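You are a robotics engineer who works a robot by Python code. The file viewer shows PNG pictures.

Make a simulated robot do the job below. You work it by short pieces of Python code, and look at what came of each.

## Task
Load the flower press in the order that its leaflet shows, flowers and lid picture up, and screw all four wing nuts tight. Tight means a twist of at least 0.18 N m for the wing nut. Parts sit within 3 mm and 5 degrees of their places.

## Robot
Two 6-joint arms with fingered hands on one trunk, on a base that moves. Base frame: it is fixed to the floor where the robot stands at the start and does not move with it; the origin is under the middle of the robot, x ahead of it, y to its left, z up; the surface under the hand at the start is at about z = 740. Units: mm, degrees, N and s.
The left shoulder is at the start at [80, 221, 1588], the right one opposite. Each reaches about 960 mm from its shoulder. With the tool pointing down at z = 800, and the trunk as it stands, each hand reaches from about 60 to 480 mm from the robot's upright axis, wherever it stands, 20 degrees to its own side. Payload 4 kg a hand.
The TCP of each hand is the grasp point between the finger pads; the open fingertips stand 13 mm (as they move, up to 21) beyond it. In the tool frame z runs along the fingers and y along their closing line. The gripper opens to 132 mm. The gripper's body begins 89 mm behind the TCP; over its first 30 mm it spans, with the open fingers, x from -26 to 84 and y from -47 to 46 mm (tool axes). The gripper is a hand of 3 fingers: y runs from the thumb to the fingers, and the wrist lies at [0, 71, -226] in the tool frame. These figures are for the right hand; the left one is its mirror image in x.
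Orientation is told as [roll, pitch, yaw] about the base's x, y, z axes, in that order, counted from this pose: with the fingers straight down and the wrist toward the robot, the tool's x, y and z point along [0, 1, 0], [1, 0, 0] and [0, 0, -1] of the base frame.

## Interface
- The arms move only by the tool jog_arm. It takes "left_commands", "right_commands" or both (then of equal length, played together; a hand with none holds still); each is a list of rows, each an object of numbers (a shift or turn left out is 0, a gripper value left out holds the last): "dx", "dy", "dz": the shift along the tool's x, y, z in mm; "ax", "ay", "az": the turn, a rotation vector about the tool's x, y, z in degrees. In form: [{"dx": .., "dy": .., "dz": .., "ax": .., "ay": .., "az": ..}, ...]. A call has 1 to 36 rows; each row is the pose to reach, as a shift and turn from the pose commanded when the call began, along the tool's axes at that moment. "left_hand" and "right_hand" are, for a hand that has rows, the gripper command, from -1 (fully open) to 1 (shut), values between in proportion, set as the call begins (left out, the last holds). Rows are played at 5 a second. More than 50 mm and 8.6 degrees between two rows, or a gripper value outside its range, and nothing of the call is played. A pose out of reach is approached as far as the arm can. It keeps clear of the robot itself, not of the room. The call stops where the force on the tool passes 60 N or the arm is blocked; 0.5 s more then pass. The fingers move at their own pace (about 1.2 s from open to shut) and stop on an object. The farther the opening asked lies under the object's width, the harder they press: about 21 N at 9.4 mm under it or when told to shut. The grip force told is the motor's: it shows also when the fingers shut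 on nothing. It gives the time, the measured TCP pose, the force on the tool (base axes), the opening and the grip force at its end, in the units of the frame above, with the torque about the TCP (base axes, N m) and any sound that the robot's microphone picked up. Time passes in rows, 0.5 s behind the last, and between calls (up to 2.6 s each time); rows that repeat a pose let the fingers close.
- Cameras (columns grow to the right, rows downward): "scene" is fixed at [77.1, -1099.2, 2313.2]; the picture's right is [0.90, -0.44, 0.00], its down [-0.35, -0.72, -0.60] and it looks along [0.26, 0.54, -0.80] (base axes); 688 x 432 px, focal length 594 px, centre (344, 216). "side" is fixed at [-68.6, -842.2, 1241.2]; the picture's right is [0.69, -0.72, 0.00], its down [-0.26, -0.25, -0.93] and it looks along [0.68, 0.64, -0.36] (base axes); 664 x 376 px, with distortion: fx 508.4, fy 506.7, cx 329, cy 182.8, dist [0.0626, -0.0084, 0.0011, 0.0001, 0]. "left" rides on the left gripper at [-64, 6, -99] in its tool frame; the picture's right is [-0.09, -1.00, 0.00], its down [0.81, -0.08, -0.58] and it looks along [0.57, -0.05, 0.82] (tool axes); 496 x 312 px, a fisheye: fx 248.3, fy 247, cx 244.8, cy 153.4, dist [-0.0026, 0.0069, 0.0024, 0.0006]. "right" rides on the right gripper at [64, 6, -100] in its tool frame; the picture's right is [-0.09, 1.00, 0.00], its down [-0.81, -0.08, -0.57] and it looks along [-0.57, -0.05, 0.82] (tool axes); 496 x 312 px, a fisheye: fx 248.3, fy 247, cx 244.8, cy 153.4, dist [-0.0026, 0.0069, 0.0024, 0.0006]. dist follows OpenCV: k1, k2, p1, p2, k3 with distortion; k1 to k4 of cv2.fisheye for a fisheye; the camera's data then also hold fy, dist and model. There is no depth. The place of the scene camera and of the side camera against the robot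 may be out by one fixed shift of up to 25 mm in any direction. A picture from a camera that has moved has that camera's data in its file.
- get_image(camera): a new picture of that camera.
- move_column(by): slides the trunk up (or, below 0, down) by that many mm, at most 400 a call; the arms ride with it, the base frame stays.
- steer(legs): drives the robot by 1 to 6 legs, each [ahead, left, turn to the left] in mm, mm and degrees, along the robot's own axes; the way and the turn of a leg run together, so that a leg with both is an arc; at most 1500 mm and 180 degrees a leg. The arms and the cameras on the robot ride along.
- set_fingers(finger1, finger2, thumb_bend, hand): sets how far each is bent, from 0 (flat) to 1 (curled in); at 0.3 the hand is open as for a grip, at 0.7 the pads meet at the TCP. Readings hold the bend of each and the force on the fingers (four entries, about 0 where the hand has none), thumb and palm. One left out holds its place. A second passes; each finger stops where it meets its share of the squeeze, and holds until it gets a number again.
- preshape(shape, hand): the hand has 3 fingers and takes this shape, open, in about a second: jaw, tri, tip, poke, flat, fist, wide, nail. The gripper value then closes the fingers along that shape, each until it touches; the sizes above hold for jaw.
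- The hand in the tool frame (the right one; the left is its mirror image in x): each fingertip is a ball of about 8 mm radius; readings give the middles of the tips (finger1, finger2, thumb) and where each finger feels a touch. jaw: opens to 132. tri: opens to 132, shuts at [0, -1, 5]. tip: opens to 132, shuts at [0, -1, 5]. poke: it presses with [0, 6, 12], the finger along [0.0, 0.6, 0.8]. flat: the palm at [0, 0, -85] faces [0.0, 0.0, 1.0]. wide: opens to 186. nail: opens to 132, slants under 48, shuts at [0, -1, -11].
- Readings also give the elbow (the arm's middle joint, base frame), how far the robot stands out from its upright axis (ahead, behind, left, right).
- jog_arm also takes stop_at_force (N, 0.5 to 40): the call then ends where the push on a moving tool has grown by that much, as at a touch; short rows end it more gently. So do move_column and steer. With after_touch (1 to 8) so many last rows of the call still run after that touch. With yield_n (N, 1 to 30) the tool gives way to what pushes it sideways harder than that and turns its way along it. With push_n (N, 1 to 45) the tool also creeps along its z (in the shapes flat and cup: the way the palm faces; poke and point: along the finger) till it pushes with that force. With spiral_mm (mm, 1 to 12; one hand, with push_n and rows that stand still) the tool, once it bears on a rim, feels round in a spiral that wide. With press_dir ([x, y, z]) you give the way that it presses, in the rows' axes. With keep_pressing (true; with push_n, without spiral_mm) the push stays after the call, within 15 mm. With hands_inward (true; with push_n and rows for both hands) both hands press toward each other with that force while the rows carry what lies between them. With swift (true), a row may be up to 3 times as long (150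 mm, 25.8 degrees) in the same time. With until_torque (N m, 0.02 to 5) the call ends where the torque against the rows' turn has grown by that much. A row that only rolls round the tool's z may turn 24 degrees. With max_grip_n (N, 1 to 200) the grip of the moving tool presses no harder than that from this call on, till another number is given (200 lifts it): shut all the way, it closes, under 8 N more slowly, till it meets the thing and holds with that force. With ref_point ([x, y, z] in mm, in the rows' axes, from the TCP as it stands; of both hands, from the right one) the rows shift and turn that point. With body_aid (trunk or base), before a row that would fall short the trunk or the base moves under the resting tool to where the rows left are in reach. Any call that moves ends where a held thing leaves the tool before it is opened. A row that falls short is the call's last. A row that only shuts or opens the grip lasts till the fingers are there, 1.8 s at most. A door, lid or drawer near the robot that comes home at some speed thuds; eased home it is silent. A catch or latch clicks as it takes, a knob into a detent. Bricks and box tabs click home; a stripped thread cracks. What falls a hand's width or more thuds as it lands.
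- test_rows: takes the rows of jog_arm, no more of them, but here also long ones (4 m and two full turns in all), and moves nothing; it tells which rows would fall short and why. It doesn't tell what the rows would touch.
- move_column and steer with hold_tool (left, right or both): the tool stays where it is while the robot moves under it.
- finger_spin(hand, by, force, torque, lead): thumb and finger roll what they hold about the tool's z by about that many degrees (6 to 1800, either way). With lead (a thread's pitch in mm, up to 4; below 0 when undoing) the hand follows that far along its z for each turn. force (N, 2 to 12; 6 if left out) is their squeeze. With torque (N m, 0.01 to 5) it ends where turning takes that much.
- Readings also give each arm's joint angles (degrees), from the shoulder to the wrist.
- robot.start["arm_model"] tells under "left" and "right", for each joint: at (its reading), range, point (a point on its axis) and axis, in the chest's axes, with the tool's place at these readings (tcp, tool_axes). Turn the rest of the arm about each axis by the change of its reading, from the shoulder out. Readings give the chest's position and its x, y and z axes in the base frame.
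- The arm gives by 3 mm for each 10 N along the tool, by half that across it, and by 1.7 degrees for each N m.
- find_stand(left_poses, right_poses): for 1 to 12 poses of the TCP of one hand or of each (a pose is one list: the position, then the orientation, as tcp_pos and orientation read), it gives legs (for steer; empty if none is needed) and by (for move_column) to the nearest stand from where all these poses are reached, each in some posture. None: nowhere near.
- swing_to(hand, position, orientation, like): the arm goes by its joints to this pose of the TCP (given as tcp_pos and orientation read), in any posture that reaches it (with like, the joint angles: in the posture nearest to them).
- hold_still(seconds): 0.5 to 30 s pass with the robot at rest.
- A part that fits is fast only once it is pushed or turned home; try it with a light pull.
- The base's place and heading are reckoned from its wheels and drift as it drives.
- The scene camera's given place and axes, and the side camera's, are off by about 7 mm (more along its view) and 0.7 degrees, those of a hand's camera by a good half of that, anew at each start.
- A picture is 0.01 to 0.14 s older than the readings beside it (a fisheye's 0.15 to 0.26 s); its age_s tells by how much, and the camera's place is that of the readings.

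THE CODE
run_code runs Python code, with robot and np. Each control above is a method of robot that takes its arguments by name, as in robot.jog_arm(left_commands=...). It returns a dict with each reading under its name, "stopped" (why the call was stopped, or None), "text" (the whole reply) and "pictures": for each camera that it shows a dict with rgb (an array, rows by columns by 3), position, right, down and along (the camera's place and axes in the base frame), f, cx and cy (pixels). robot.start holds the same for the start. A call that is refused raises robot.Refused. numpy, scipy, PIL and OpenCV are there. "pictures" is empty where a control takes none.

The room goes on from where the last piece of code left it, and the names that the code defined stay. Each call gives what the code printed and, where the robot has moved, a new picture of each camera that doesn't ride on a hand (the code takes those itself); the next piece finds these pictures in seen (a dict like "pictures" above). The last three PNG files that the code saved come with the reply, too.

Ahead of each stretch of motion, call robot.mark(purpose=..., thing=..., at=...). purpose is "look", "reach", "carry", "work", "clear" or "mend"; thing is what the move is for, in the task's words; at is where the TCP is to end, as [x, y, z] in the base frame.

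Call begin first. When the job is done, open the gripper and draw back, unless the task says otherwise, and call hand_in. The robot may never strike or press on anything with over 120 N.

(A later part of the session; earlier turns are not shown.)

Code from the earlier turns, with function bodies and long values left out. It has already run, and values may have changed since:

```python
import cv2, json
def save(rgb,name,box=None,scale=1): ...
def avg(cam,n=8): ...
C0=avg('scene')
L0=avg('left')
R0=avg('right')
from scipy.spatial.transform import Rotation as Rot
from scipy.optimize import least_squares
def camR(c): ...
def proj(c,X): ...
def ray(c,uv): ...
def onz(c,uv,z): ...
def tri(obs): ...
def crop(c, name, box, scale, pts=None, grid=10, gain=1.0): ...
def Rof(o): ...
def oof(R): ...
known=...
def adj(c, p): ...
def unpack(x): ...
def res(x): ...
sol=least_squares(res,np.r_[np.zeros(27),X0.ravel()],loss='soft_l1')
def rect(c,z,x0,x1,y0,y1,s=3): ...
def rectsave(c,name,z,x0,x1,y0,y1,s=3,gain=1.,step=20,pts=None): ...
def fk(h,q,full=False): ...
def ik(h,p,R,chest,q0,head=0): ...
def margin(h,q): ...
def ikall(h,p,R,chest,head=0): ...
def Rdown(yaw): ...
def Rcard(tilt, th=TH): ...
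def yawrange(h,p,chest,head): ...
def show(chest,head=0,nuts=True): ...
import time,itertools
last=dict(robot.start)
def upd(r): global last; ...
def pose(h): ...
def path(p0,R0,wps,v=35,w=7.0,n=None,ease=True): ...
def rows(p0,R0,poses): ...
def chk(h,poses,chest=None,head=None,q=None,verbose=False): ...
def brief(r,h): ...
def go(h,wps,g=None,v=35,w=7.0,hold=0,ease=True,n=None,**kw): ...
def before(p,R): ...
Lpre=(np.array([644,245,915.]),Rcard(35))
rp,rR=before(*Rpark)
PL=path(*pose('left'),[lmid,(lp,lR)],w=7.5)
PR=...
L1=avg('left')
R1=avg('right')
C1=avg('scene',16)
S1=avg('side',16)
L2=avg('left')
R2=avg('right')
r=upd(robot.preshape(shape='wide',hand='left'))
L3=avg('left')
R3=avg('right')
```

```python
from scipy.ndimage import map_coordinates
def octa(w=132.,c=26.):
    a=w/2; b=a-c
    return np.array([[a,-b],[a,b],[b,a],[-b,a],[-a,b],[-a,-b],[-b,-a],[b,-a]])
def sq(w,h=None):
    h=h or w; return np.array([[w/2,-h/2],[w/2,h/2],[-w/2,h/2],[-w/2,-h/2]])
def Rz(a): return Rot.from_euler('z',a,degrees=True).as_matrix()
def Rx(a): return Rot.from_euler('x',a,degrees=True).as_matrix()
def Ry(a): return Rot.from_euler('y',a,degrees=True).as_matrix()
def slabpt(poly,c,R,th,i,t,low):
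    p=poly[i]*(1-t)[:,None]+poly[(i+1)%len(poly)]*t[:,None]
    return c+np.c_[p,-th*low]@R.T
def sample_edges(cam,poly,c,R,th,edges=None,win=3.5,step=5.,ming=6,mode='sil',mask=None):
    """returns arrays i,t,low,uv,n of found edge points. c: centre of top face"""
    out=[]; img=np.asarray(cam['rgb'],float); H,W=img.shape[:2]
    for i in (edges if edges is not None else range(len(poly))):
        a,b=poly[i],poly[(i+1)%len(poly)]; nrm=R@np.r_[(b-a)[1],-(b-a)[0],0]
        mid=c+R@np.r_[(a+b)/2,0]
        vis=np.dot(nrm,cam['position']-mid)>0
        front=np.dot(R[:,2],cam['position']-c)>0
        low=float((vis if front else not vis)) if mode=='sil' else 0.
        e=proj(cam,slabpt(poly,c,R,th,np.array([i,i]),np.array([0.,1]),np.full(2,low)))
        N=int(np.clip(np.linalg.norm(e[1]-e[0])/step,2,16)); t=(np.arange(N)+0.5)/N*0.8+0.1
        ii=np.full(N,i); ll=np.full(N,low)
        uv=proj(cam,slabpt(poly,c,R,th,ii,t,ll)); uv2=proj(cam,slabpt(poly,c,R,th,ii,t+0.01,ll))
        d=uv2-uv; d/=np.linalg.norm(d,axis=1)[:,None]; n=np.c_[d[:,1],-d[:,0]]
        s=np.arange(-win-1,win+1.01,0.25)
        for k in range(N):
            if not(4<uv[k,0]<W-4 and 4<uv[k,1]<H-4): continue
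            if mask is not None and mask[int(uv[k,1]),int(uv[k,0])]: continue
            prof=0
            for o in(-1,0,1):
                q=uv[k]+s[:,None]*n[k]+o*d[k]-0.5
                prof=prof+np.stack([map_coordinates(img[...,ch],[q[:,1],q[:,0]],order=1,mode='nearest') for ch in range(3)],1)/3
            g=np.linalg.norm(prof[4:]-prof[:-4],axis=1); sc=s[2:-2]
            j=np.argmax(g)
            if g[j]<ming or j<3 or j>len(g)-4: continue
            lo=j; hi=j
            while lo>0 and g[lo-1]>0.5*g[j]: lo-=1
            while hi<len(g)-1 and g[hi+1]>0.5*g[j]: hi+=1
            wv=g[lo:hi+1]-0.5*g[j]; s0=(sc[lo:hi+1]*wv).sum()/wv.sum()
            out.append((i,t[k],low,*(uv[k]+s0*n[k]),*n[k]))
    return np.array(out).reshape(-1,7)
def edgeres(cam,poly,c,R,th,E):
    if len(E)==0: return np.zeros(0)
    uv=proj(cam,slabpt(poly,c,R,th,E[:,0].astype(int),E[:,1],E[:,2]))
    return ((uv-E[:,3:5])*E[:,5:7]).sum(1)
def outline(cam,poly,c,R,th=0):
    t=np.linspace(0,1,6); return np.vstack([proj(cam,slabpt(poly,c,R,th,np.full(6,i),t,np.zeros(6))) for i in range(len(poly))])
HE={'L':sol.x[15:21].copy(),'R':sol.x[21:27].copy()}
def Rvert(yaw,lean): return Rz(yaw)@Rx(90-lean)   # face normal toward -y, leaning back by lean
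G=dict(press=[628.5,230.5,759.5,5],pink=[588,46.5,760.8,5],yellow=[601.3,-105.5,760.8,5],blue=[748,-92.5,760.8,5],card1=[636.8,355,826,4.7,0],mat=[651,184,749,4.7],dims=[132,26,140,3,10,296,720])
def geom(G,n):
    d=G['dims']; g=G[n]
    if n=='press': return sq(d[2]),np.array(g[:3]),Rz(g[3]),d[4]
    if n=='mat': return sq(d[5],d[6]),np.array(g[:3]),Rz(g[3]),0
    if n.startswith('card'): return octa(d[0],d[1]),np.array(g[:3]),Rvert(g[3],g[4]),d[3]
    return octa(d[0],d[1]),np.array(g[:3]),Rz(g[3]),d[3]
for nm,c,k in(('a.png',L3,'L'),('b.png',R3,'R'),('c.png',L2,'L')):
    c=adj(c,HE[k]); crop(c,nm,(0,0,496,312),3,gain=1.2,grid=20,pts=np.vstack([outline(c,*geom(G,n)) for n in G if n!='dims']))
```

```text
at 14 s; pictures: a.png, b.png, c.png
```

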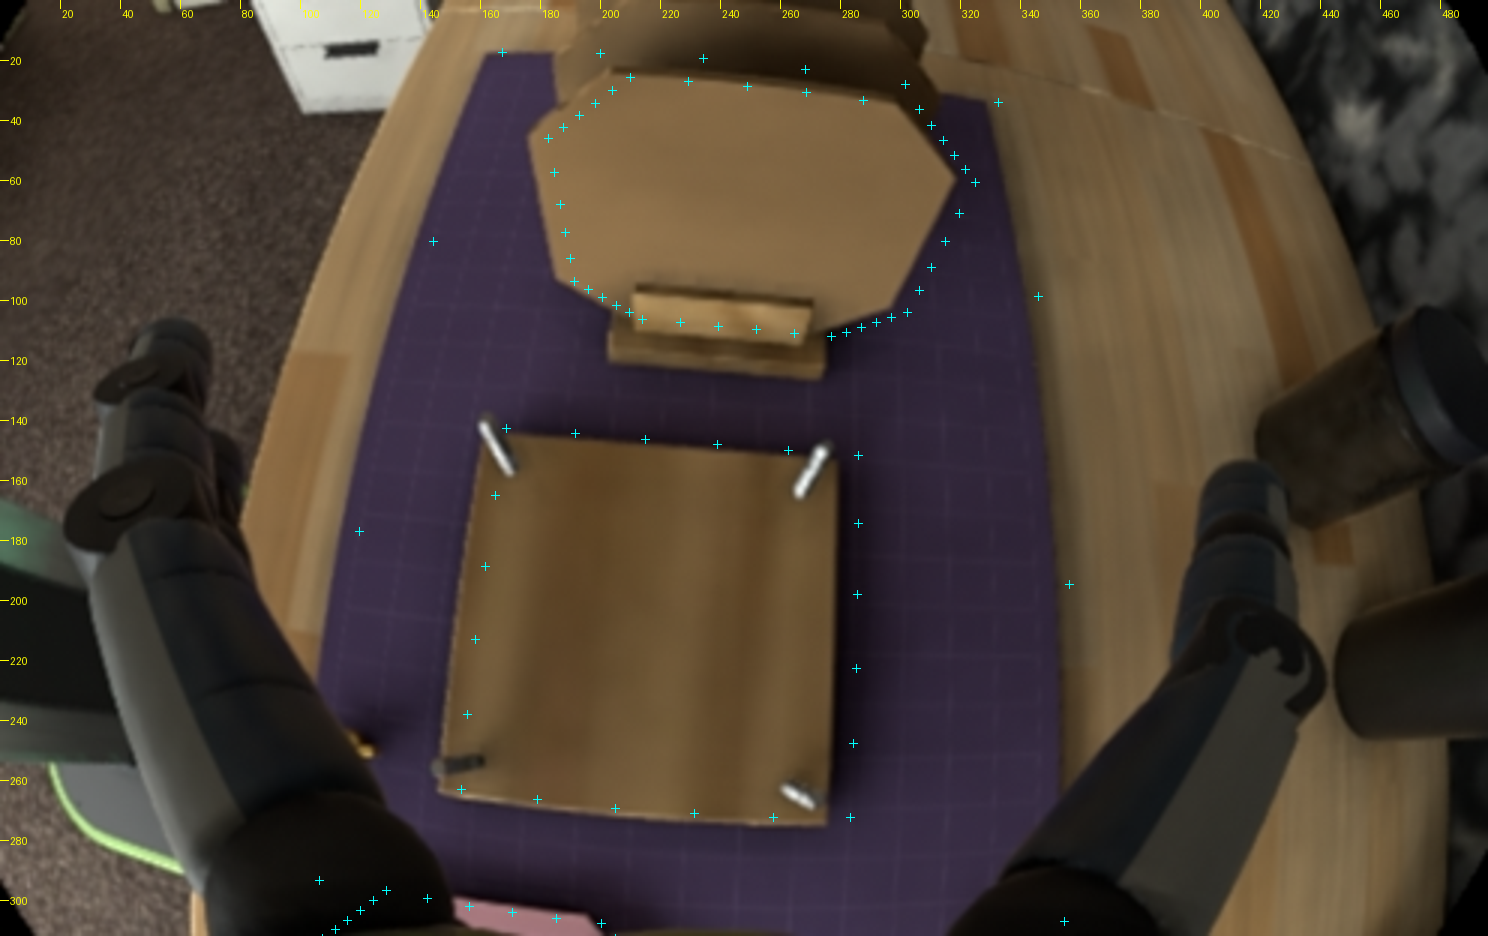

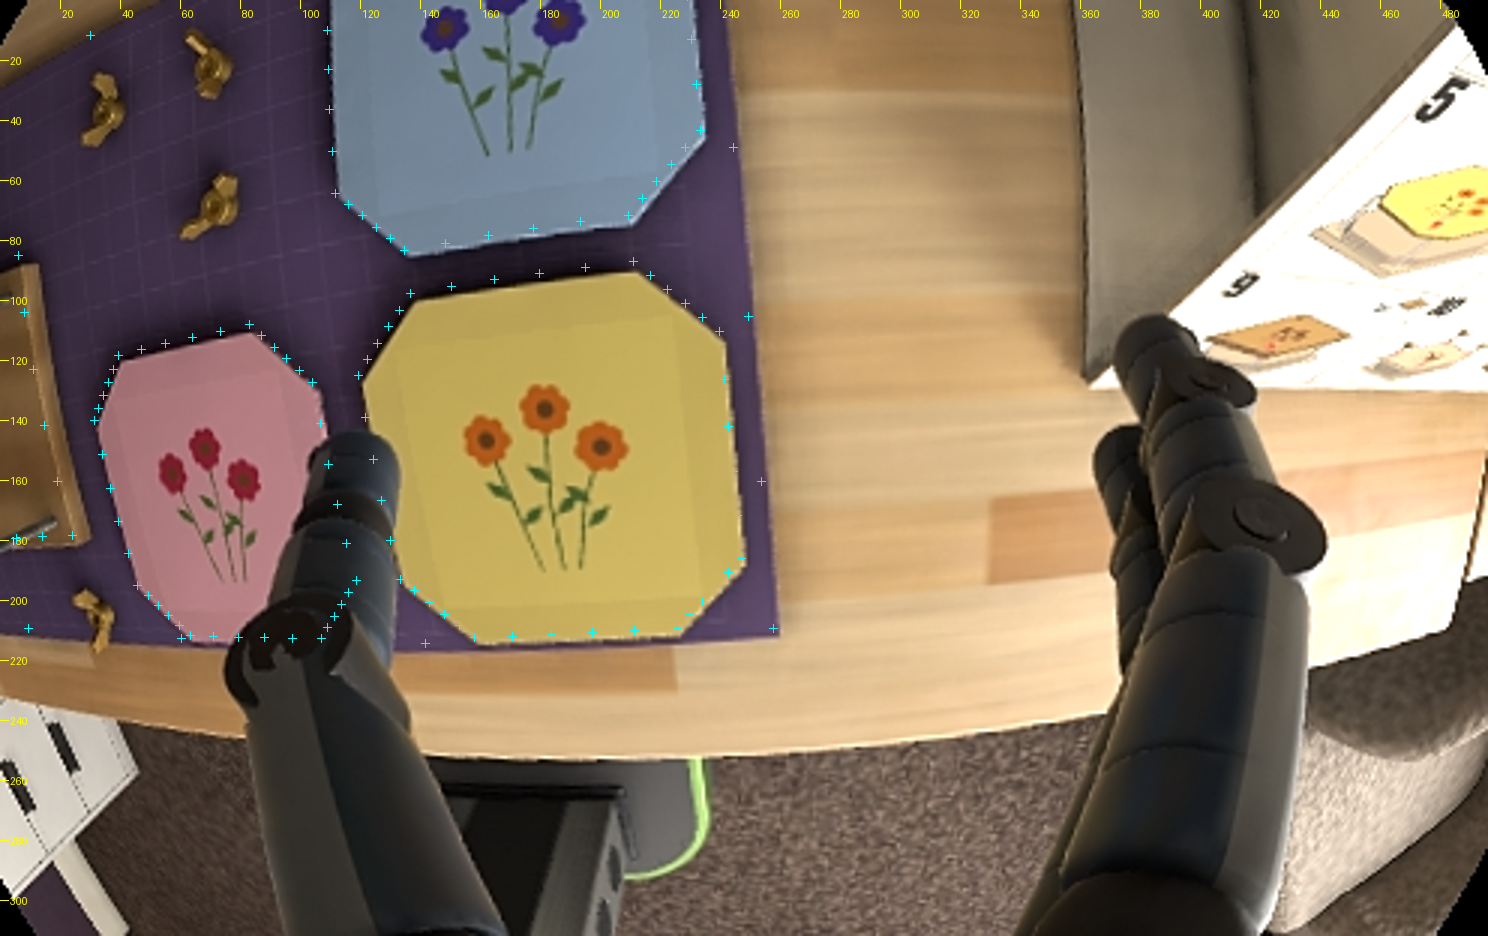

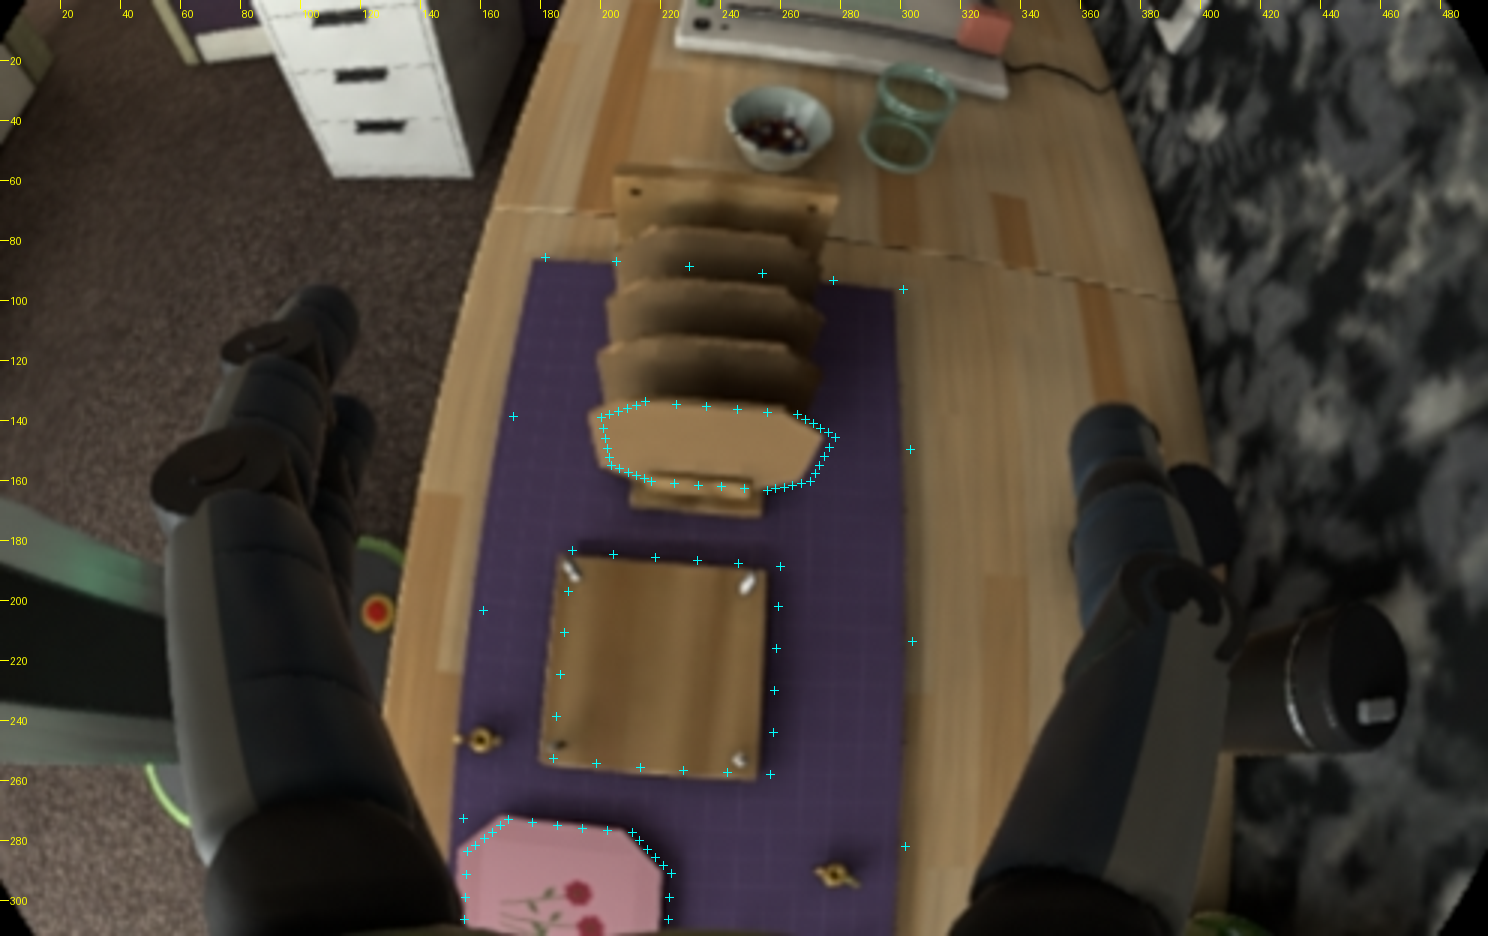

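```python
V={'L0':(L0,'L',0,['press','card1','mat']),'R0':(R0,'R',0,['pink','yellow','blue','mat']),
'L1':(L1,'L',0,['press','card1','pink','yellow','blue','mat']),'R1':(R1,'R',0,['pink','yellow','blue','mat','press']),
'L2':(L2,'L',1,['press','card1','pink','mat']),'R2':(R2,'R',1,['pink','yellow','blue','mat','press']),
'L3':(L3,'L',1,['press','card1','mat']),'R3':(R3,'R',1,['pink','yellow','blue','mat','press']),
'S':(S1,'S',0,['press','card1','pink','yellow','blue']),'C':(C0,'C',0,['pink','yellow','blue','mat']),'C1':(C1,'C',0,['press','mat'])}
def fmask(c1,c2):
    # finger mask: pixels that are the same in two views
    d=np.abs(cv2.GaussianBlur(c1['rgb'],(0,0),2)-cv2.GaussianBlur(c2['rgb'],(0,0),2)).sum(2); return d
def polymask(polys):
    m=np.zeros((312,496),np.uint8)
    for p in polys: cv2.fillPoly(m,[np.array(p,np.int32)],1)
    return m>0
ML=polymask([[(100,90),(124,95),(130,140),(128,200),(160,312),(60,312),(45,160),(70,105)],[(352,130),(390,130),(420,195),(410,312),(315,312),(352,215)]])
MLw=polymask([[(45,100),(75,102),(88,170),(112,230),(156,300),(156,312),(60,312),(15,170)],[(395,150),(435,150),(446,225),(405,312),(308,312),(386,220)]])
MR=polymask([[(98,138),(137,138),(142,240),(172,312),(80,312),(70,220)],[(366,100),(400,100),(446,175),(436,312),(335,312),(360,150)]])
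MASK={k:(MLw if k=='L3' else ML if v[1]=='L' else MR if v[1]=='R' else None) for k,v in V.items()}
PAR=dict(L=HE['L'].copy(),R=HE['R'].copy(),S=sol.x[3:9].copy(),C=sol.x[9:15].copy(),sh=sol.x[:3].copy(),dr=np.zeros(3))
for k in V:
    if V[k][1] in 'LR': PAR['v'+k]=np.zeros(6)
for k in G: PAR[k]=np.array(G[k],float)
def drift(c,dr):
    Q=Rz(dr[2]); o=np.array([640,150,0.]); d=dict(c); d['position']=Q@(c['position']-o)+o+[dr[0],dr[1],0]
    for a in('right','down','along'): d[a]=Q@np.array(c[a])
    return d
def vcam(P,k):
    c,t,post,_=V[k]; c=adj(c,P[t]+(P['v'+k] if 'v'+k in P else 0))
    if t in 'SC': c['position']=c['position']+P['sh']
    return c if post else drift(c,P['dr'])
ED={}
for k in V:
    c0=vcam(PAR,k); p=np.zeros(6)
    if k in('L1','L2','L3'): p[0]=6
    for win in((6,4,3,2.5) if k[0] in 'LR' else (2,2)):
        c=adj(c0,p); E={n:sample_edges(c,*geom(PAR,n),win=win,mask=MASK[k]) for n in V[k][3]}
        f=lambda p: np.concatenate([edgeres(adj(c0,p),*geom(PAR,n),E[n]) for n in E]+[p/np.array([8,8,8,1,1,1])])
        p=least_squares(f,p,loss='cauchy',f_scale=0.7).x
    ED[k]=E; rr=f(p); print(k,p,len(rr),np.median(np.abs(rr)))
PRI=dict(L=[2.5,2.5,3.5,.25,.25,.25],R=[2.5,2.5,3.5,.25,.25,.25],S=[4,4,7,.45,.45,.45],C=[4,4,7,.45,.45,.45],sh=[14]*3,dr=[3,3,.3])
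def bundle(P,free=None,extra=None):
    keys=free or list(P); sizes=[len(P[k]) for k in keys]; off=np.r_[0,np.cumsum(sizes)]
    def un(x):
        Q=dict(P); Q.update({k:x[off[i]:off[i+1]] for i,k in enumerate(keys)}); return Q
    def f(x):
        Q=un(x); r=[]
        for k in V:
            c=vcam(Q,k)
            for n,E in ED[k].items():
                e=edgeres(c,*geom(Q,n),E)/0.35; r.append(0.6*np.sign(e)*np.sqrt(4*np.log1p(e*e/4)))
        for k in PRI: r.append(Q[k]/np.array(PRI[k]))
        for k in Q:
            if k[0]=='v': r.append(Q[k]/np.array([.7,.7,.7,.12,.12,.12]))
        r.append((Q['dims']-np.array(G['dims']))/np.array([2,2,2,.5,1.5,10,10]))
        for Xi,o in known:
            Xd=Rz(Q['dr'][2])@(Xi-[640,150,0])+[640+Q['dr'][0],150+Q['dr'][1],0]
            for k,uv in o.items():
                if k in 'SC': r.append((proj(vcam(Q,k),Xd)[0]-uv)/1.5)
        if extra: r.append(extra(Q))
        return np.concatenate(r)
    s=least_squares(f,np.concatenate([P[k] for k in keys]),x_scale='jac',max_nfev=25)
    cov=np.linalg.pinv(s.jac.T@s.jac); sd=np.sqrt(np.diag(cov))
    return un(s.x),{k:sd[off[i]:off[i+1]] for i,k in enumerate(keys)}
t0=time.time()
for it in range(2):
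    PAR,SD=bundle(PAR)
    for k in V: ED[k]={n:sample_edges(vcam(PAR,k),*geom(PAR,n),win=2.5 if k[0] in 'LR' else 2,mask=MASK[k]) for n in V[k][3]}
for k in PAR: print(k,PAR[k],SD[k])
for k in V: print(k,{n:round(float(np.median(np.abs(edgeres(vcam(PAR,k),*geom(PAR,n),E)))),2) for n,E in ED[k].items() if len(E)})
print(time.time()-t0)
```

```text
L0 [-2.07 -1.54  4.35 -0.07  0.33  0.64] 94 0.38519266268877045
R0 [ 0.69 -3.34 -0.86 -0.56 -0.07 -0.21] 160 0.24179356022660636
L1 [ 1.82  6.03 -3.35  0.66  0.68  0.32] 201 0.43008748835732613
R1 [ 4.42  1.01  5.01  0.39 -0.58  0.09] 170 0.20309842295561273
L2 [12.75  2.43  6.73  0.44 -0.52  0.03] 122 0.27107507261528574
R2 [ 2.19 -1.14 -0.04  0.15 -0.4  -0.11] 204 0.258741066913018
L3 [ 1.88 10.11  0.08  2.43  1.37 -0.28] 144 0.36268206548269694
R3 [-0.86 -2.02 -0.07  0.21 -0.18 -0.09] 197 0.2890677993266454
S [ 3.05  1.9   0.01  0.12 -0.14  0.06] 144 0.10283057025546909
C [ 4.35  3.3   3.22  0.12 -0.13  0.17] 134 0.15276220223898587
C1 [ 2.55  0.37  0.65  0.05 -0.12  0.59] 80 0.30986853942264114
L [ 0.38  0.95 -5.72  0.05  0.27 -0.07] [0.74 0.59 1.14 0.08 0.1  0.11]
R [-2.3  -3.74 -5.01  0.1   0.02 -0.12] [0.87 1.11 0.99 0.11 0.09 0.1 ]
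S [ 1.17 -0.26 -1.29 -0.42 -0.28  0.2 ] [3.37 3.56 4.8  0.13 0.14 0.1 ]
C [-1.42 -0.62  5.23 -0.02  0.68  0.42] [3.5  3.53 5.06 0.12 0.13 0.13]
sh [-0.14 11.51 -7.39] [4.69 4.31 4.43]
dr [-1.28 -1.87 -0.1 ] [0.9  0.78 0.09]
vL0 [-0.19 -0.72  0.68 -0.04  0.03 -0.01] [0.67 0.66 0.55 0.11 0.11 0.1 ]
vR0 [ 0.01 -0.45 -0.35 -0.03 -0.01 -0.05] [0.65 0.64 0.55 0.1  0.1  0.09]
vL1 [ 0.02  0.19 -0.84  0.19  0.06  0.05] [0.64 0.62 0.52 0.09 0.09 0.09]
vR1 [ 0.47  0.01 -0.19  0.05  0.02  0.02] [0.61 0.64 0.62 0.1  0.08 0.08]
vL2 [-0.22  0.3   0.61  0.01 -0.08  0.  ] [0.61 0.59 0.54 0.09 0.09 0.09]
vR2 [-0.03  0.34 -0.39 -0.02 -0.02 -0.01] [0.56 0.61 0.53 0.09 0.08 0.08]
vL3 [ 0.42  0.31 -0.68 -0.15  0.05 -0.06] [0.59 0.56 0.47 0.09 0.09 0.09]
vR3 [-0.63 -0.2   0.72  0.02  0.02  0.01] [0.53 0.59 0.52 0.09 0.08 0.08]
press [624.18 225.7  761.13   5.01] [0.77 0.77 1.38 0.16]
pink [586.    47.03 761.09   4.98] [0.81 0.76 1.34 0.31]
yellow [ 599.35 -105.67  761.36    4.98] [0.92 0.84 1.34 0.24]
blue [746.85 -92.98 761.18   5.03] [0.97 0.85 1.38 0.28]
card1 [633.51 353.53 825.81   4.71   0.17] [0.8  0.85 1.3  0.19 0.17]
mat [649.21 182.26 749.57   4.95] [0.79 0.83 1.4  0.11]
dims [132.32  26.51 140.45   2.69   9.77 299.91 718.15] [0.29 0.14 0.34 0.28 0.5  0.69 1.46]
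L0 {'press': 0.11, 'card1': 0.13, 'mat': 0.17}
R0 {'pink': 0.1, 'yellow': 0.18, 'blue': 0.14, 'mat': 0.18}
L1 {'press': 0.11, 'card1': 0.19, 'pink': 0.14, 'yellow': 0.15, 'blue': 0.22, 'mat': 0.2}
R1 {'pink': 0.06, 'yellow': 0.04, 'blue': 0.09, 'mat': 0.12, 'press': 0.12}
L2 {'press': 0.12, 'card1': 0.2, 'pink': 0.1, 'mat': 0.16}
R2 {'pink': 0.09, 'yellow': 0.1, 'blue': 0.08, 'mat': 0.12, 'press': 0.09}
L3 {'press': 0.09, 'card1': 0.43, 'mat': 0.17}
R3 {'pink': 0.06, 'yellow': 0.11, 'blue': 0.1, 'mat': 0.19, 'press': 0.14}
S {'press': 0.12, 'card1': 0.13, 'pink': 0.07, 'yellow': 0.1, 'blue': 0.1}
C {'pink': 0.12, 'yellow': 0.13, 'blue': 0.11, 'mat': 0.14}
C1 {'press': 0.12, 'mat': 0.14}
17.13681936264038
at 14 s; pictures: none, as the robot has not moved
```

```python
def gw(w): return float(np.clip(1-2*w/186,-1,1))
def card_grip(face,yaw,up=17,tilt=10,zmid=3.0,th=3.0):
    n=Rz(yaw)@[0,1,0]; R=Rcard(tilt,yaw); gp=np.array(face)+n*th/2+[0,0,up]
    return gp-zmid*R[:,2],R,n
gp,gR,nn=card_grip(PAR['card1'][:3],4.9); print(gp)
w1=[(gp-nn*28+[0,0,3],gR)]
chk('left',path(*pose('left'),w1+[(gp,gR),(gp+[0,0,32],gR)]))
robot.mark(purpose='reach',thing='first card',at=gp.tolist())
r=go('left',w1,g=gw(156),v=25,w=5)
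print(r['left_fingertips'],r['left_bend'])
def handcam(h,n=4):
    return adj(avg(h,n),PAR['L' if h=='left' else 'R'])
c=handcam('left'); crop(c,'a.png',(0,0,496,312),3,gain=1.2,grid=20,pts=outline(c,*geom(PAR,'card1')))
```

```text
[633.63 352.08 843.33]
left 8 rows; margin 9.3 err 0.0 max step 7.7 end [ -31.   21.   54.  -85.  -79. -160.]
left t 15.6 stop None pos [636.4, 324.2, 846.7] ori [-80.0, -0.2, -174.9] F [0.6, -0.5, 0.3] T [0.01, 0.0, 0.03] open 154.9 grip 0.0 ff [0.0, 0.0, 0.0, 0.1, 0.1, 0.0] q [-33.6, 26.7, 0.0, 41.3, -85.2, -81.1, -152.3]
[[-11.7, 85.5, -2.7], [11.4, 86.3, -1.4], [-0.3, -86.3, -3.3]] [0.19, 0.19, 0.31]
at 16 s; pictures: scene, side, a.png
```

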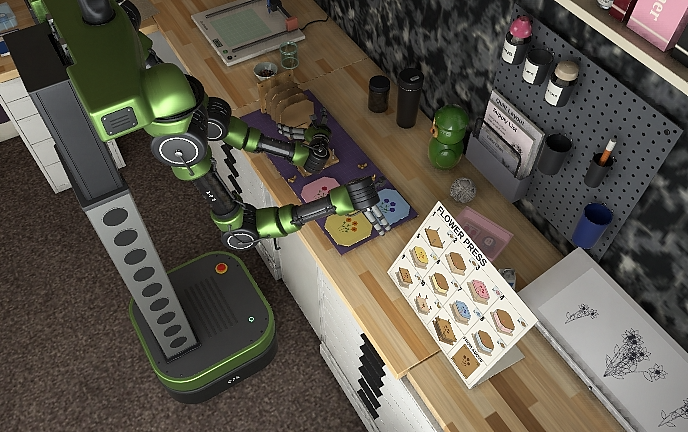

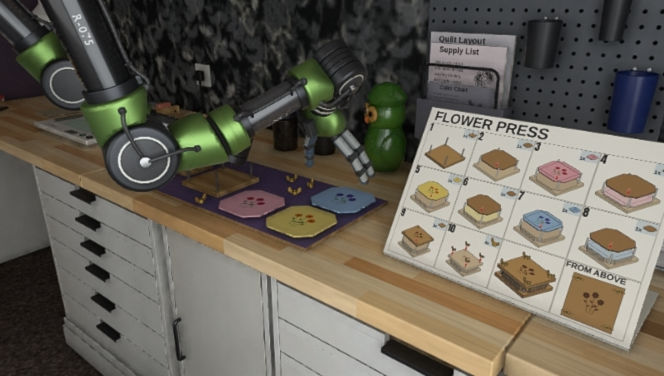

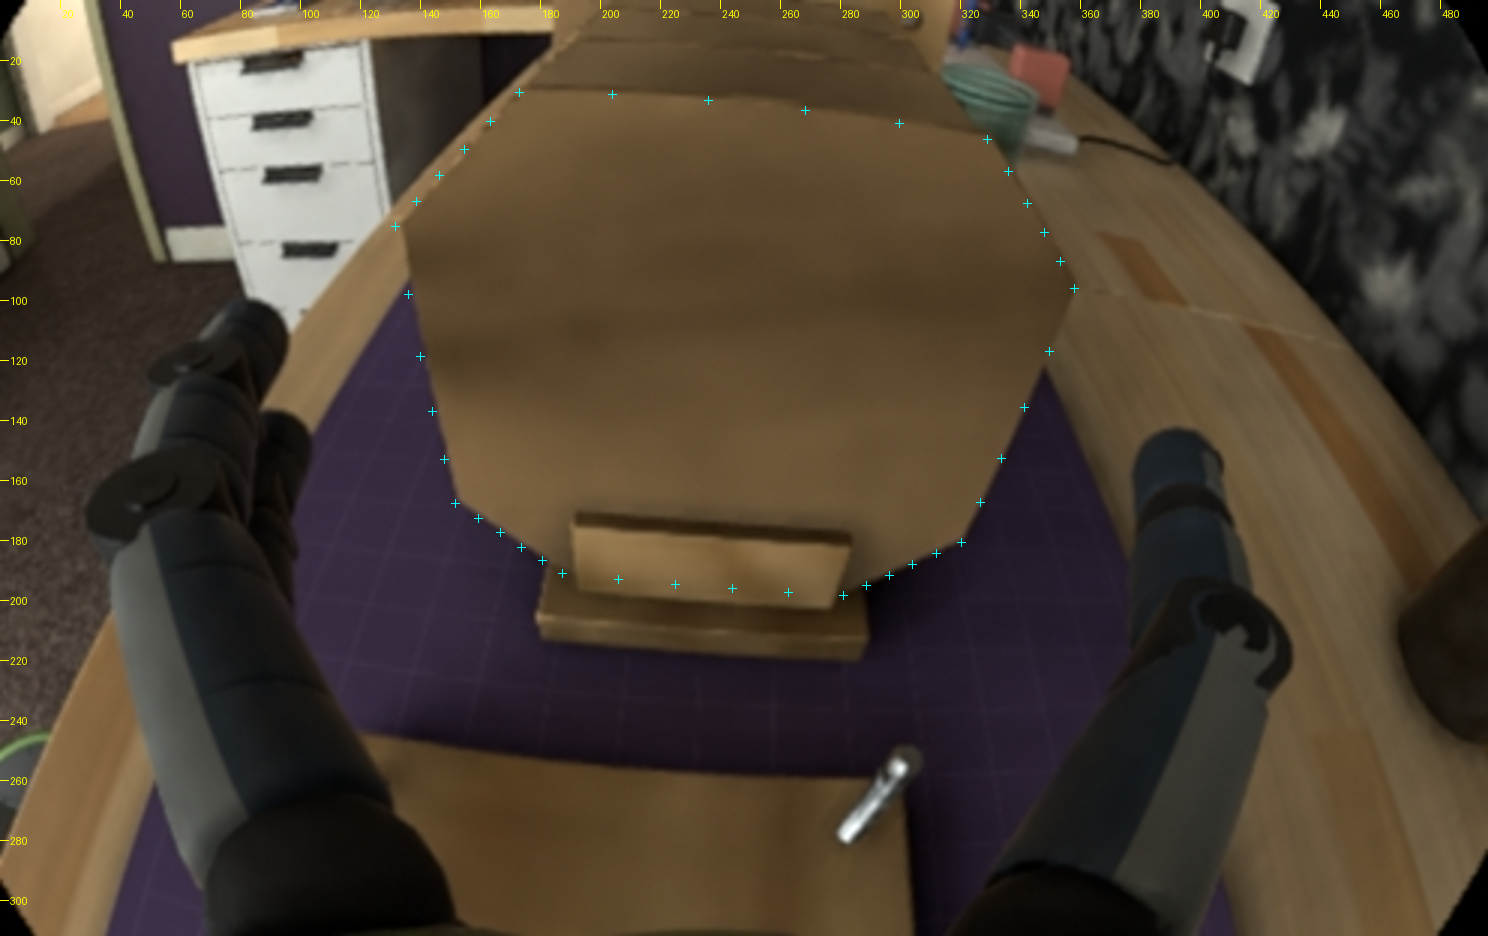

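```python
def addview(k,raw,t,objs,mask=None,win=3):
    V[k]=(raw,t,1,objs); MASK[k]=mask; PAR['v'+k]=np.zeros(6)
    ED[k]={n:sample_edges(vcam(PAR,k),*geom(PAR,n),win=win,mask=mask) for n in objs}
L4=avg('left')
M155=polymask([[(60,95),(100,100),(108,140),(105,200),(135,260),(158,312),(60,312),(25,170)],[(372,138),(412,138),(435,215),(405,312),(310,312),(370,215)]])
m=M155|polymask([[(178,165),(292,170),(292,222),(178,222)]])
addview('L4',L4,'L',['card1','press'],m)
PAR,SD=bundle(PAR)
for k in('L','R','press','card1','mat','pink','vL4','dims'): print(k,PAR[k],SD[k])
gp,gR,nn=card_grip(PAR['card1'][:3],4.9,zmid=0.5); print(gp)
r=go('left',[(gp,gR)],v=14)
r=upd(robot.jog_arm(left_commands=[{}]*2,left_hand=1,max_grip_n=9)); print(r['text'])
c=handcam('left'); crop(c,'a.png',(0,0,496,312),3,gain=1.5,grid=20,pts=outline(c,*geom(PAR,'card1')))
```

```text
L [-0.14  0.43 -5.86 -0.06  0.34 -0.1 ] [0.7  0.54 0.98 0.08 0.09 0.1 ]
R [-2.17 -3.75 -4.96  0.11  0.03 -0.11] [0.87 1.06 0.9  0.11 0.09 0.1 ]
press [624.2  225.73 760.42   5.02] [0.71 0.72 1.18 0.14]
card1 [633.65 354.03 825.73   4.89   0.02] [0.72 0.77 1.07 0.16 0.15]
mat [649.34 181.91 749.36   4.95] [0.73 0.81 1.21 0.1 ]
pink [586.04  46.87 760.77   4.99] [0.77 0.74 1.15 0.31]
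vL4 [-0.44  0.07 -0.2  -0.04  0.02  0.01] [0.52 0.54 0.49 0.1  0.1  0.09]
dims [132.35  26.39 140.71   2.51   9.38 300.09 717.98] [0.27 0.12 0.33 0.27 0.49 0.66 1.4 ]
[633.56 355.03 842.82]
left t 16.9 stop None pos [633.5, 356.3, 842.7] ori [-80.1, 0.2, -175.2] F [0.3, 0.7, 0.3] T [-0.03, 0.03, 0.02] open 154.9 grip 0.0 ff [0.0, 0.0, 0.1, 0.0, 0.0, 0.1] q [-30.6, 22.7, 0.0, 46.8, -86.5, -78.2, -153.8]
t: 18.7
left_tcp_pos: [633.6, 355.8, 842.8]
left_orientation: [-80.1, 0.1, -175.3]
left_ft_force: [0.3, -0.4, -0.5]
left_mean force: [0.15, 0.0, 0.02]
left_wrist_torque: [0.01, 0.01, -0.04]
left_opening: 131.2
left_finger_force: 9.2
left_shape: wide
left_bend: [0.3, 0.3, 0.3]
left_finger forces: [4.6, 4.0, 0.1, 0.0, 9.0, 0.0]
left_fingertips: [[-12.6, 73.7, 4.9], [11.9, 73.1, 6.2], [-0.4, -72.3, 5.9]]
left_touch: [[-12.0, 66.6, -2.2], [10.8, 66.9, 2.1], [0.1, -64.9, -0.3]]
left_joint angles: [-30.7, 22.7, 0.0, 46.8, -86.4, -78.2, -153.9]
left_elbow: [302.7, 262.3, 1037.2]
right_tcp_pos: [638.2, -173.9, 884.8]
right_orientation: [20.1, -1.5, -85.3]
right_ft_force: [0.4, -0.4, 0.5]
right_mean force: [-0.09, 0.05, -0.22]
right_wrist_torque: [0.01, 0.0, -0.02]
right_opening: 132.1
right_finger_force: 0.0
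right_shape: jaw
right_bend: [0.3, 0.3, 0.3]
right_finger forces: [0.1, 0.0, 0.1, 0.0, 0.1, 0.0]
right_fingertips: [[12.5, 73.8, 5.4], [-12.1, 74.2, 5.1], [-0.3, -75.6, 3.9]]
right_joint angles: [25.4, 6.9, 0.0, 106.2, 45.4, -108.2, 73.8]
right_elbow: [253.1, -128.5, 998.6]
left joints allow a turn about the tool's z of: [10.0, -30.0]
trunk travel left (down, up): [-622.0, 218.0]
robot x, y, heading: [85.0, 113.4, 4.6]
stands out: [657.0, 290.0, 318.0, 461.0]
chest position: [83.1, 112.6, 1368.5]
chest axes: [[0.9965, 0.0837, -0.0024], [-0.0837, 0.9965, 0.001], [0.0024, -0.0008, 1.0]]
at 19 s; pictures: scene, side, a.png
```

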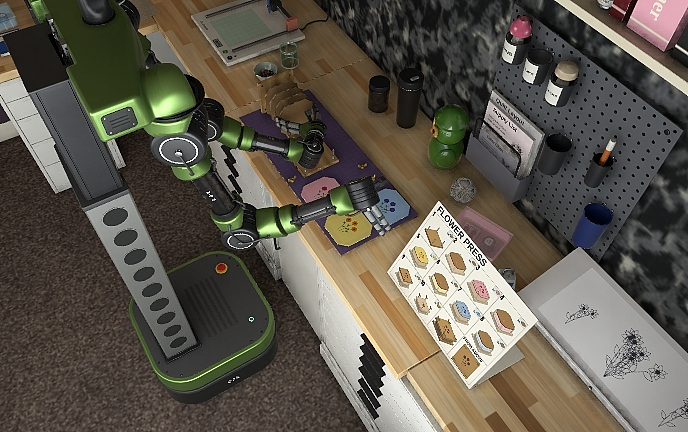

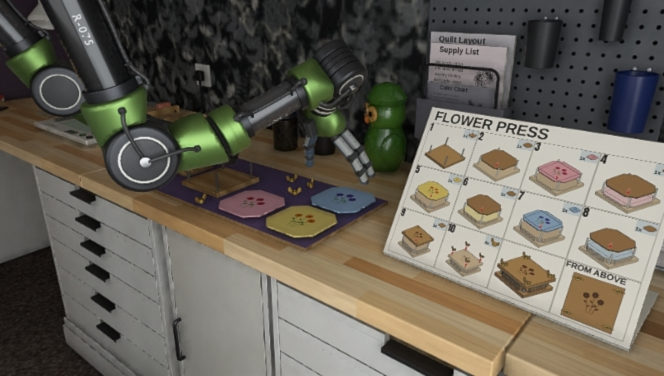

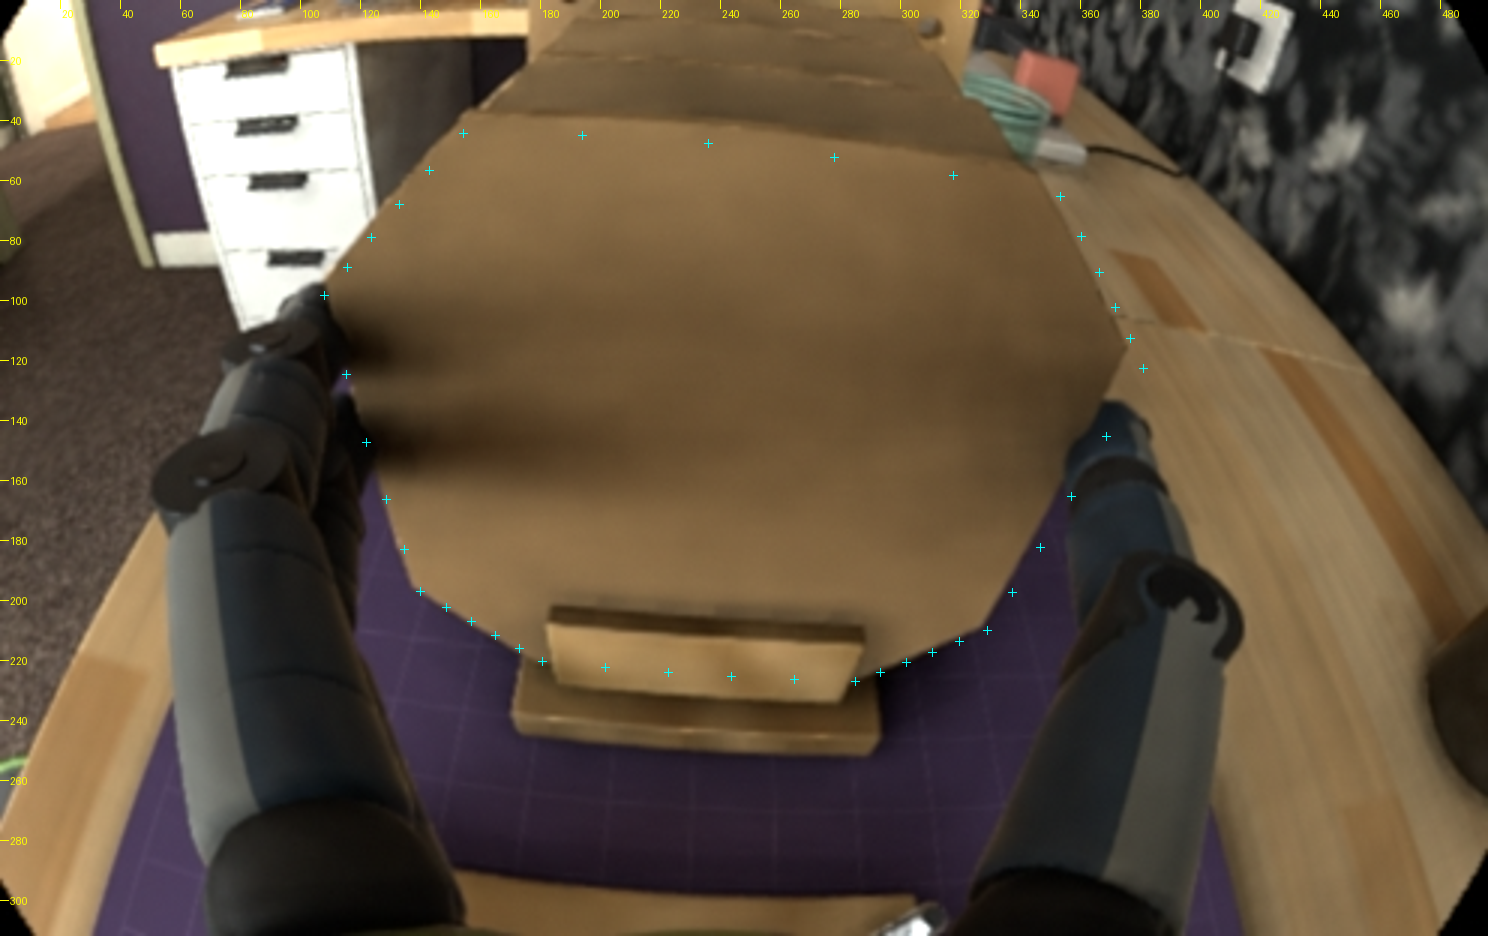

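```python
def fitpose(cam,poly,c,R,th,mask=None,wins=(7,4,2.5),prior=(5,5,5,3,3,3),edges=None,mode='sil',ming=5,fs=0.5):
    p=np.zeros(6); c=np.array(c,float)
    ap=lambda p:(c+R@p[:3],R@Rot.from_rotvec(np.radians(p[3:])).as_matrix())
    for win in wins:
        E=sample_edges(cam,poly,*ap(p),th,win=win,mask=mask,edges=edges,mode=mode,ming=ming)
        f=lambda p: np.r_[edgeres(cam,poly,*ap(p),th,E),p/np.array(prior)]
        p=least_squares(f,p,loss='cauchy',f_scale=fs).x
    rr=f(p)[:-6]; print('  fit',p,'n',len(rr),'med',round(float(np.median(np.abs(rr))),2),'inl',round(float(np.mean(np.abs(rr)<0.7)),2))
    return ap(p)
OCT=octa(132.2,26.4)
MH=polymask([[(72,108),(100,90),(116,100),(128,140),(128,200),(160,312),(60,312),(45,160)],[(352,150),(366,128),(390,130),(420,195),(410,312),(315,312),(352,215)]])
c=handcam('left'); _,c1,R1_,_=geom(PAR,'card1')
co,Ro=fitpose(c,OCT,c1+[0,3,0],R1_,3,mask=MH|polymask([[(170,195),(296,200),(296,255),(170,255)]]))
p,R=pose('left'); ct,Rt=R.T@(co-p),R.T@Ro
print('in tool',ct,'\n',Rt); tch=np.array(last['left_touch']); print('touch in card frame',(tch-ct)@Rt)
def tool_for(c,Rw,ct,Rt):
    R=Rw@Rt.T; return np.array(c)-R@ct,R
PCn=PAR['press'][:3].copy(); YAW=5.0
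hov=tool_for(PCn+[0,0,62],Rz(YAW),ct,Rt); print(hov[0],oof(hov[1]))
def cardway(p,R,hov):
    back=Rz(YAW)@[0,-1,0]; ax=Rz(YAW)@[1,0,0]
    Rm=Rot.from_rotvec(-np.radians(32)*ax).as_matrix()@R
    dist=(p-hov[0])@(-back)
    return [(p+[0,0,18],R),(p+[0,0,38]+back*3,R),(p+[0,0,46]+back*max(45,dist*0.45),Rm),hov]
W=cardway(p,R,hov); ps=path(p,R,W,v=22,w=6.5); chk('left',ps)
for pp,RR in ps:
    vv=pp+RR@ct+np.c_[OCT,np.zeros(8)]@(RR@Rt).T; print(np.round(pp),'low',np.round(vv[6:8].mean(0)),'top',np.round(vv[2:4].mean(0)))
```

```text
fit [-2.1   0.75  1.83 -1.2   0.05  0.03] n 66 med 0.18 inl 0.94
in tool [16.18  1.97  2.19] 
 [[ 0.   -0.99  0.15]
 [-1.   -0.   -0.  ]
 [ 0.   -0.15 -0.99]]
touch in card frame [[-64.66  28.44  -0.18]
 [-64.93   5.26  -0.99]
 [ 66.85  16.34   0.32]]
[624.72 242.16 822.16] [   8.67    0.24 -174.94]
left 18 rows; margin 4.2 err 0.0 max step 6.9 end [ -14.    6.   98.   -3.  -63. -162.]
[634. 356. 853.] low [632. 354. 771.] top [632. 356. 903.]
[634. 354. 876.] low [632. 352. 793.] top [632. 355. 925.]
[634. 350. 883.] low [633. 342. 801.] top [632. 353. 932.]
[635. 342. 885.] low [635. 326. 804.] top [632. 351. 934.]
[636. 332. 887.] low [636. 307. 808.] top [633. 346. 935.]
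[637. 321. 888.] low [638. 289. 812.] top [633. 340. 934.]
[638. 311. 889.] low [639. 271. 817.] top [634. 335. 932.]
[638. 303. 889.] low [640. 255. 821.] top [634. 331. 930.]
[638. 295. 887.] low [641. 241. 825.] top [633. 328. 925.]
[637. 288. 884.] low [641. 227. 828.] top [632. 324. 918.]
[636. 281. 879.] low [640. 214. 830.] top [631. 320. 909.]
[635. 274. 873.] low [639. 203. 831.] top [630. 316. 899.]
[634. 267. 865.] low [638. 192. 831.] top [628. 312. 887.]
[632. 260. 857.] low [637. 182. 830.] top [626. 307. 873.]
[630. 254. 847.] low [635. 174. 829.] top [624. 302. 858.]
[628. 248. 835.] low [633. 166. 826.] top [621. 297. 841.]
[626. 244. 827.] low [631. 162. 824.] top [619. 293. 829.]
[625. 242. 822.] low [630. 160. 822.] top [618. 292. 822.]
at 19 s; pictures: none, as the robot has not moved
```

```python
robot.mark(purpose='carry',thing='first card',at=(hov[0]-[0,0,50]).tolist())
r=go('left',W,v=22,w=6.5); print(r.get('left_touch'),r['left_fingertips'])
L5=avg('left'); c=adj(L5,PAR['L']); p,R=pose('left')
co,Ro=fitpose(c,OCT,p+R@ct,R@Rt,3,mask=MH); ct,Rt=R.T@(co-p),R.T@Ro; print(ct,co,Rot.from_matrix(Ro).as_euler('xyz',degrees=True))
def bolts(P=None,z=0):
    g=PAR['press'] if P is None else P
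    return np.array([g[:3]+Rz(g[3])@np.array([sx*56,sy*56,z]) for sx,sy in[(-1,1),(-1,-1),(1,-1),(1,1)]])
crop(c,'a.png',(0,0,496,312),3,gain=1.5,grid=20,pts=np.vstack([outline(c,OCT,co,Ro),proj(c,bolts()),proj(c,bolts(z=45)),outline(c,*geom(PAR,'press'))]))
c=vcam(PAR,'L3'); crop(c,'b.png',(135,125,295,285),7,gain=1.3,pts=np.vstack([proj(c,bolts()),proj(c,bolts(z=45))]))
```

```text
left t 23.4 stop None pos [623.1, 242.4, 820.9] ori [8.9, 0.3, -175.0] F [-0.3, -0.6, -0.2] T [0.0, 0.0, 0.01] open 131.1 grip 9.2 ff [4.6, 4.0, 0.0, 0.0, 8.4, 0.0] q [-14.5, 5.2, 0.0, 99.0, -3.2, -63.1, -161.7]
[[-12.2, 67.7, -1.4], [11.0, 67.5, 2.3], [0.2, -65.2, 0.9]] [[-12.6, 73.7, 4.9], [11.9, 73.1, 6.2], [-0.4, -72.3, 5.9]]
  fit [ 1.55  2.06 -1.52 -1.03 -0.12  0.03] n 86 med 0.12 inl 0.95
[13.91  0.42  3.39] [623.93 228.15 819.7 ] [-1.25 -0.18  4.97]
at 23 s; pictures: scene, side, a.png, b.png
```

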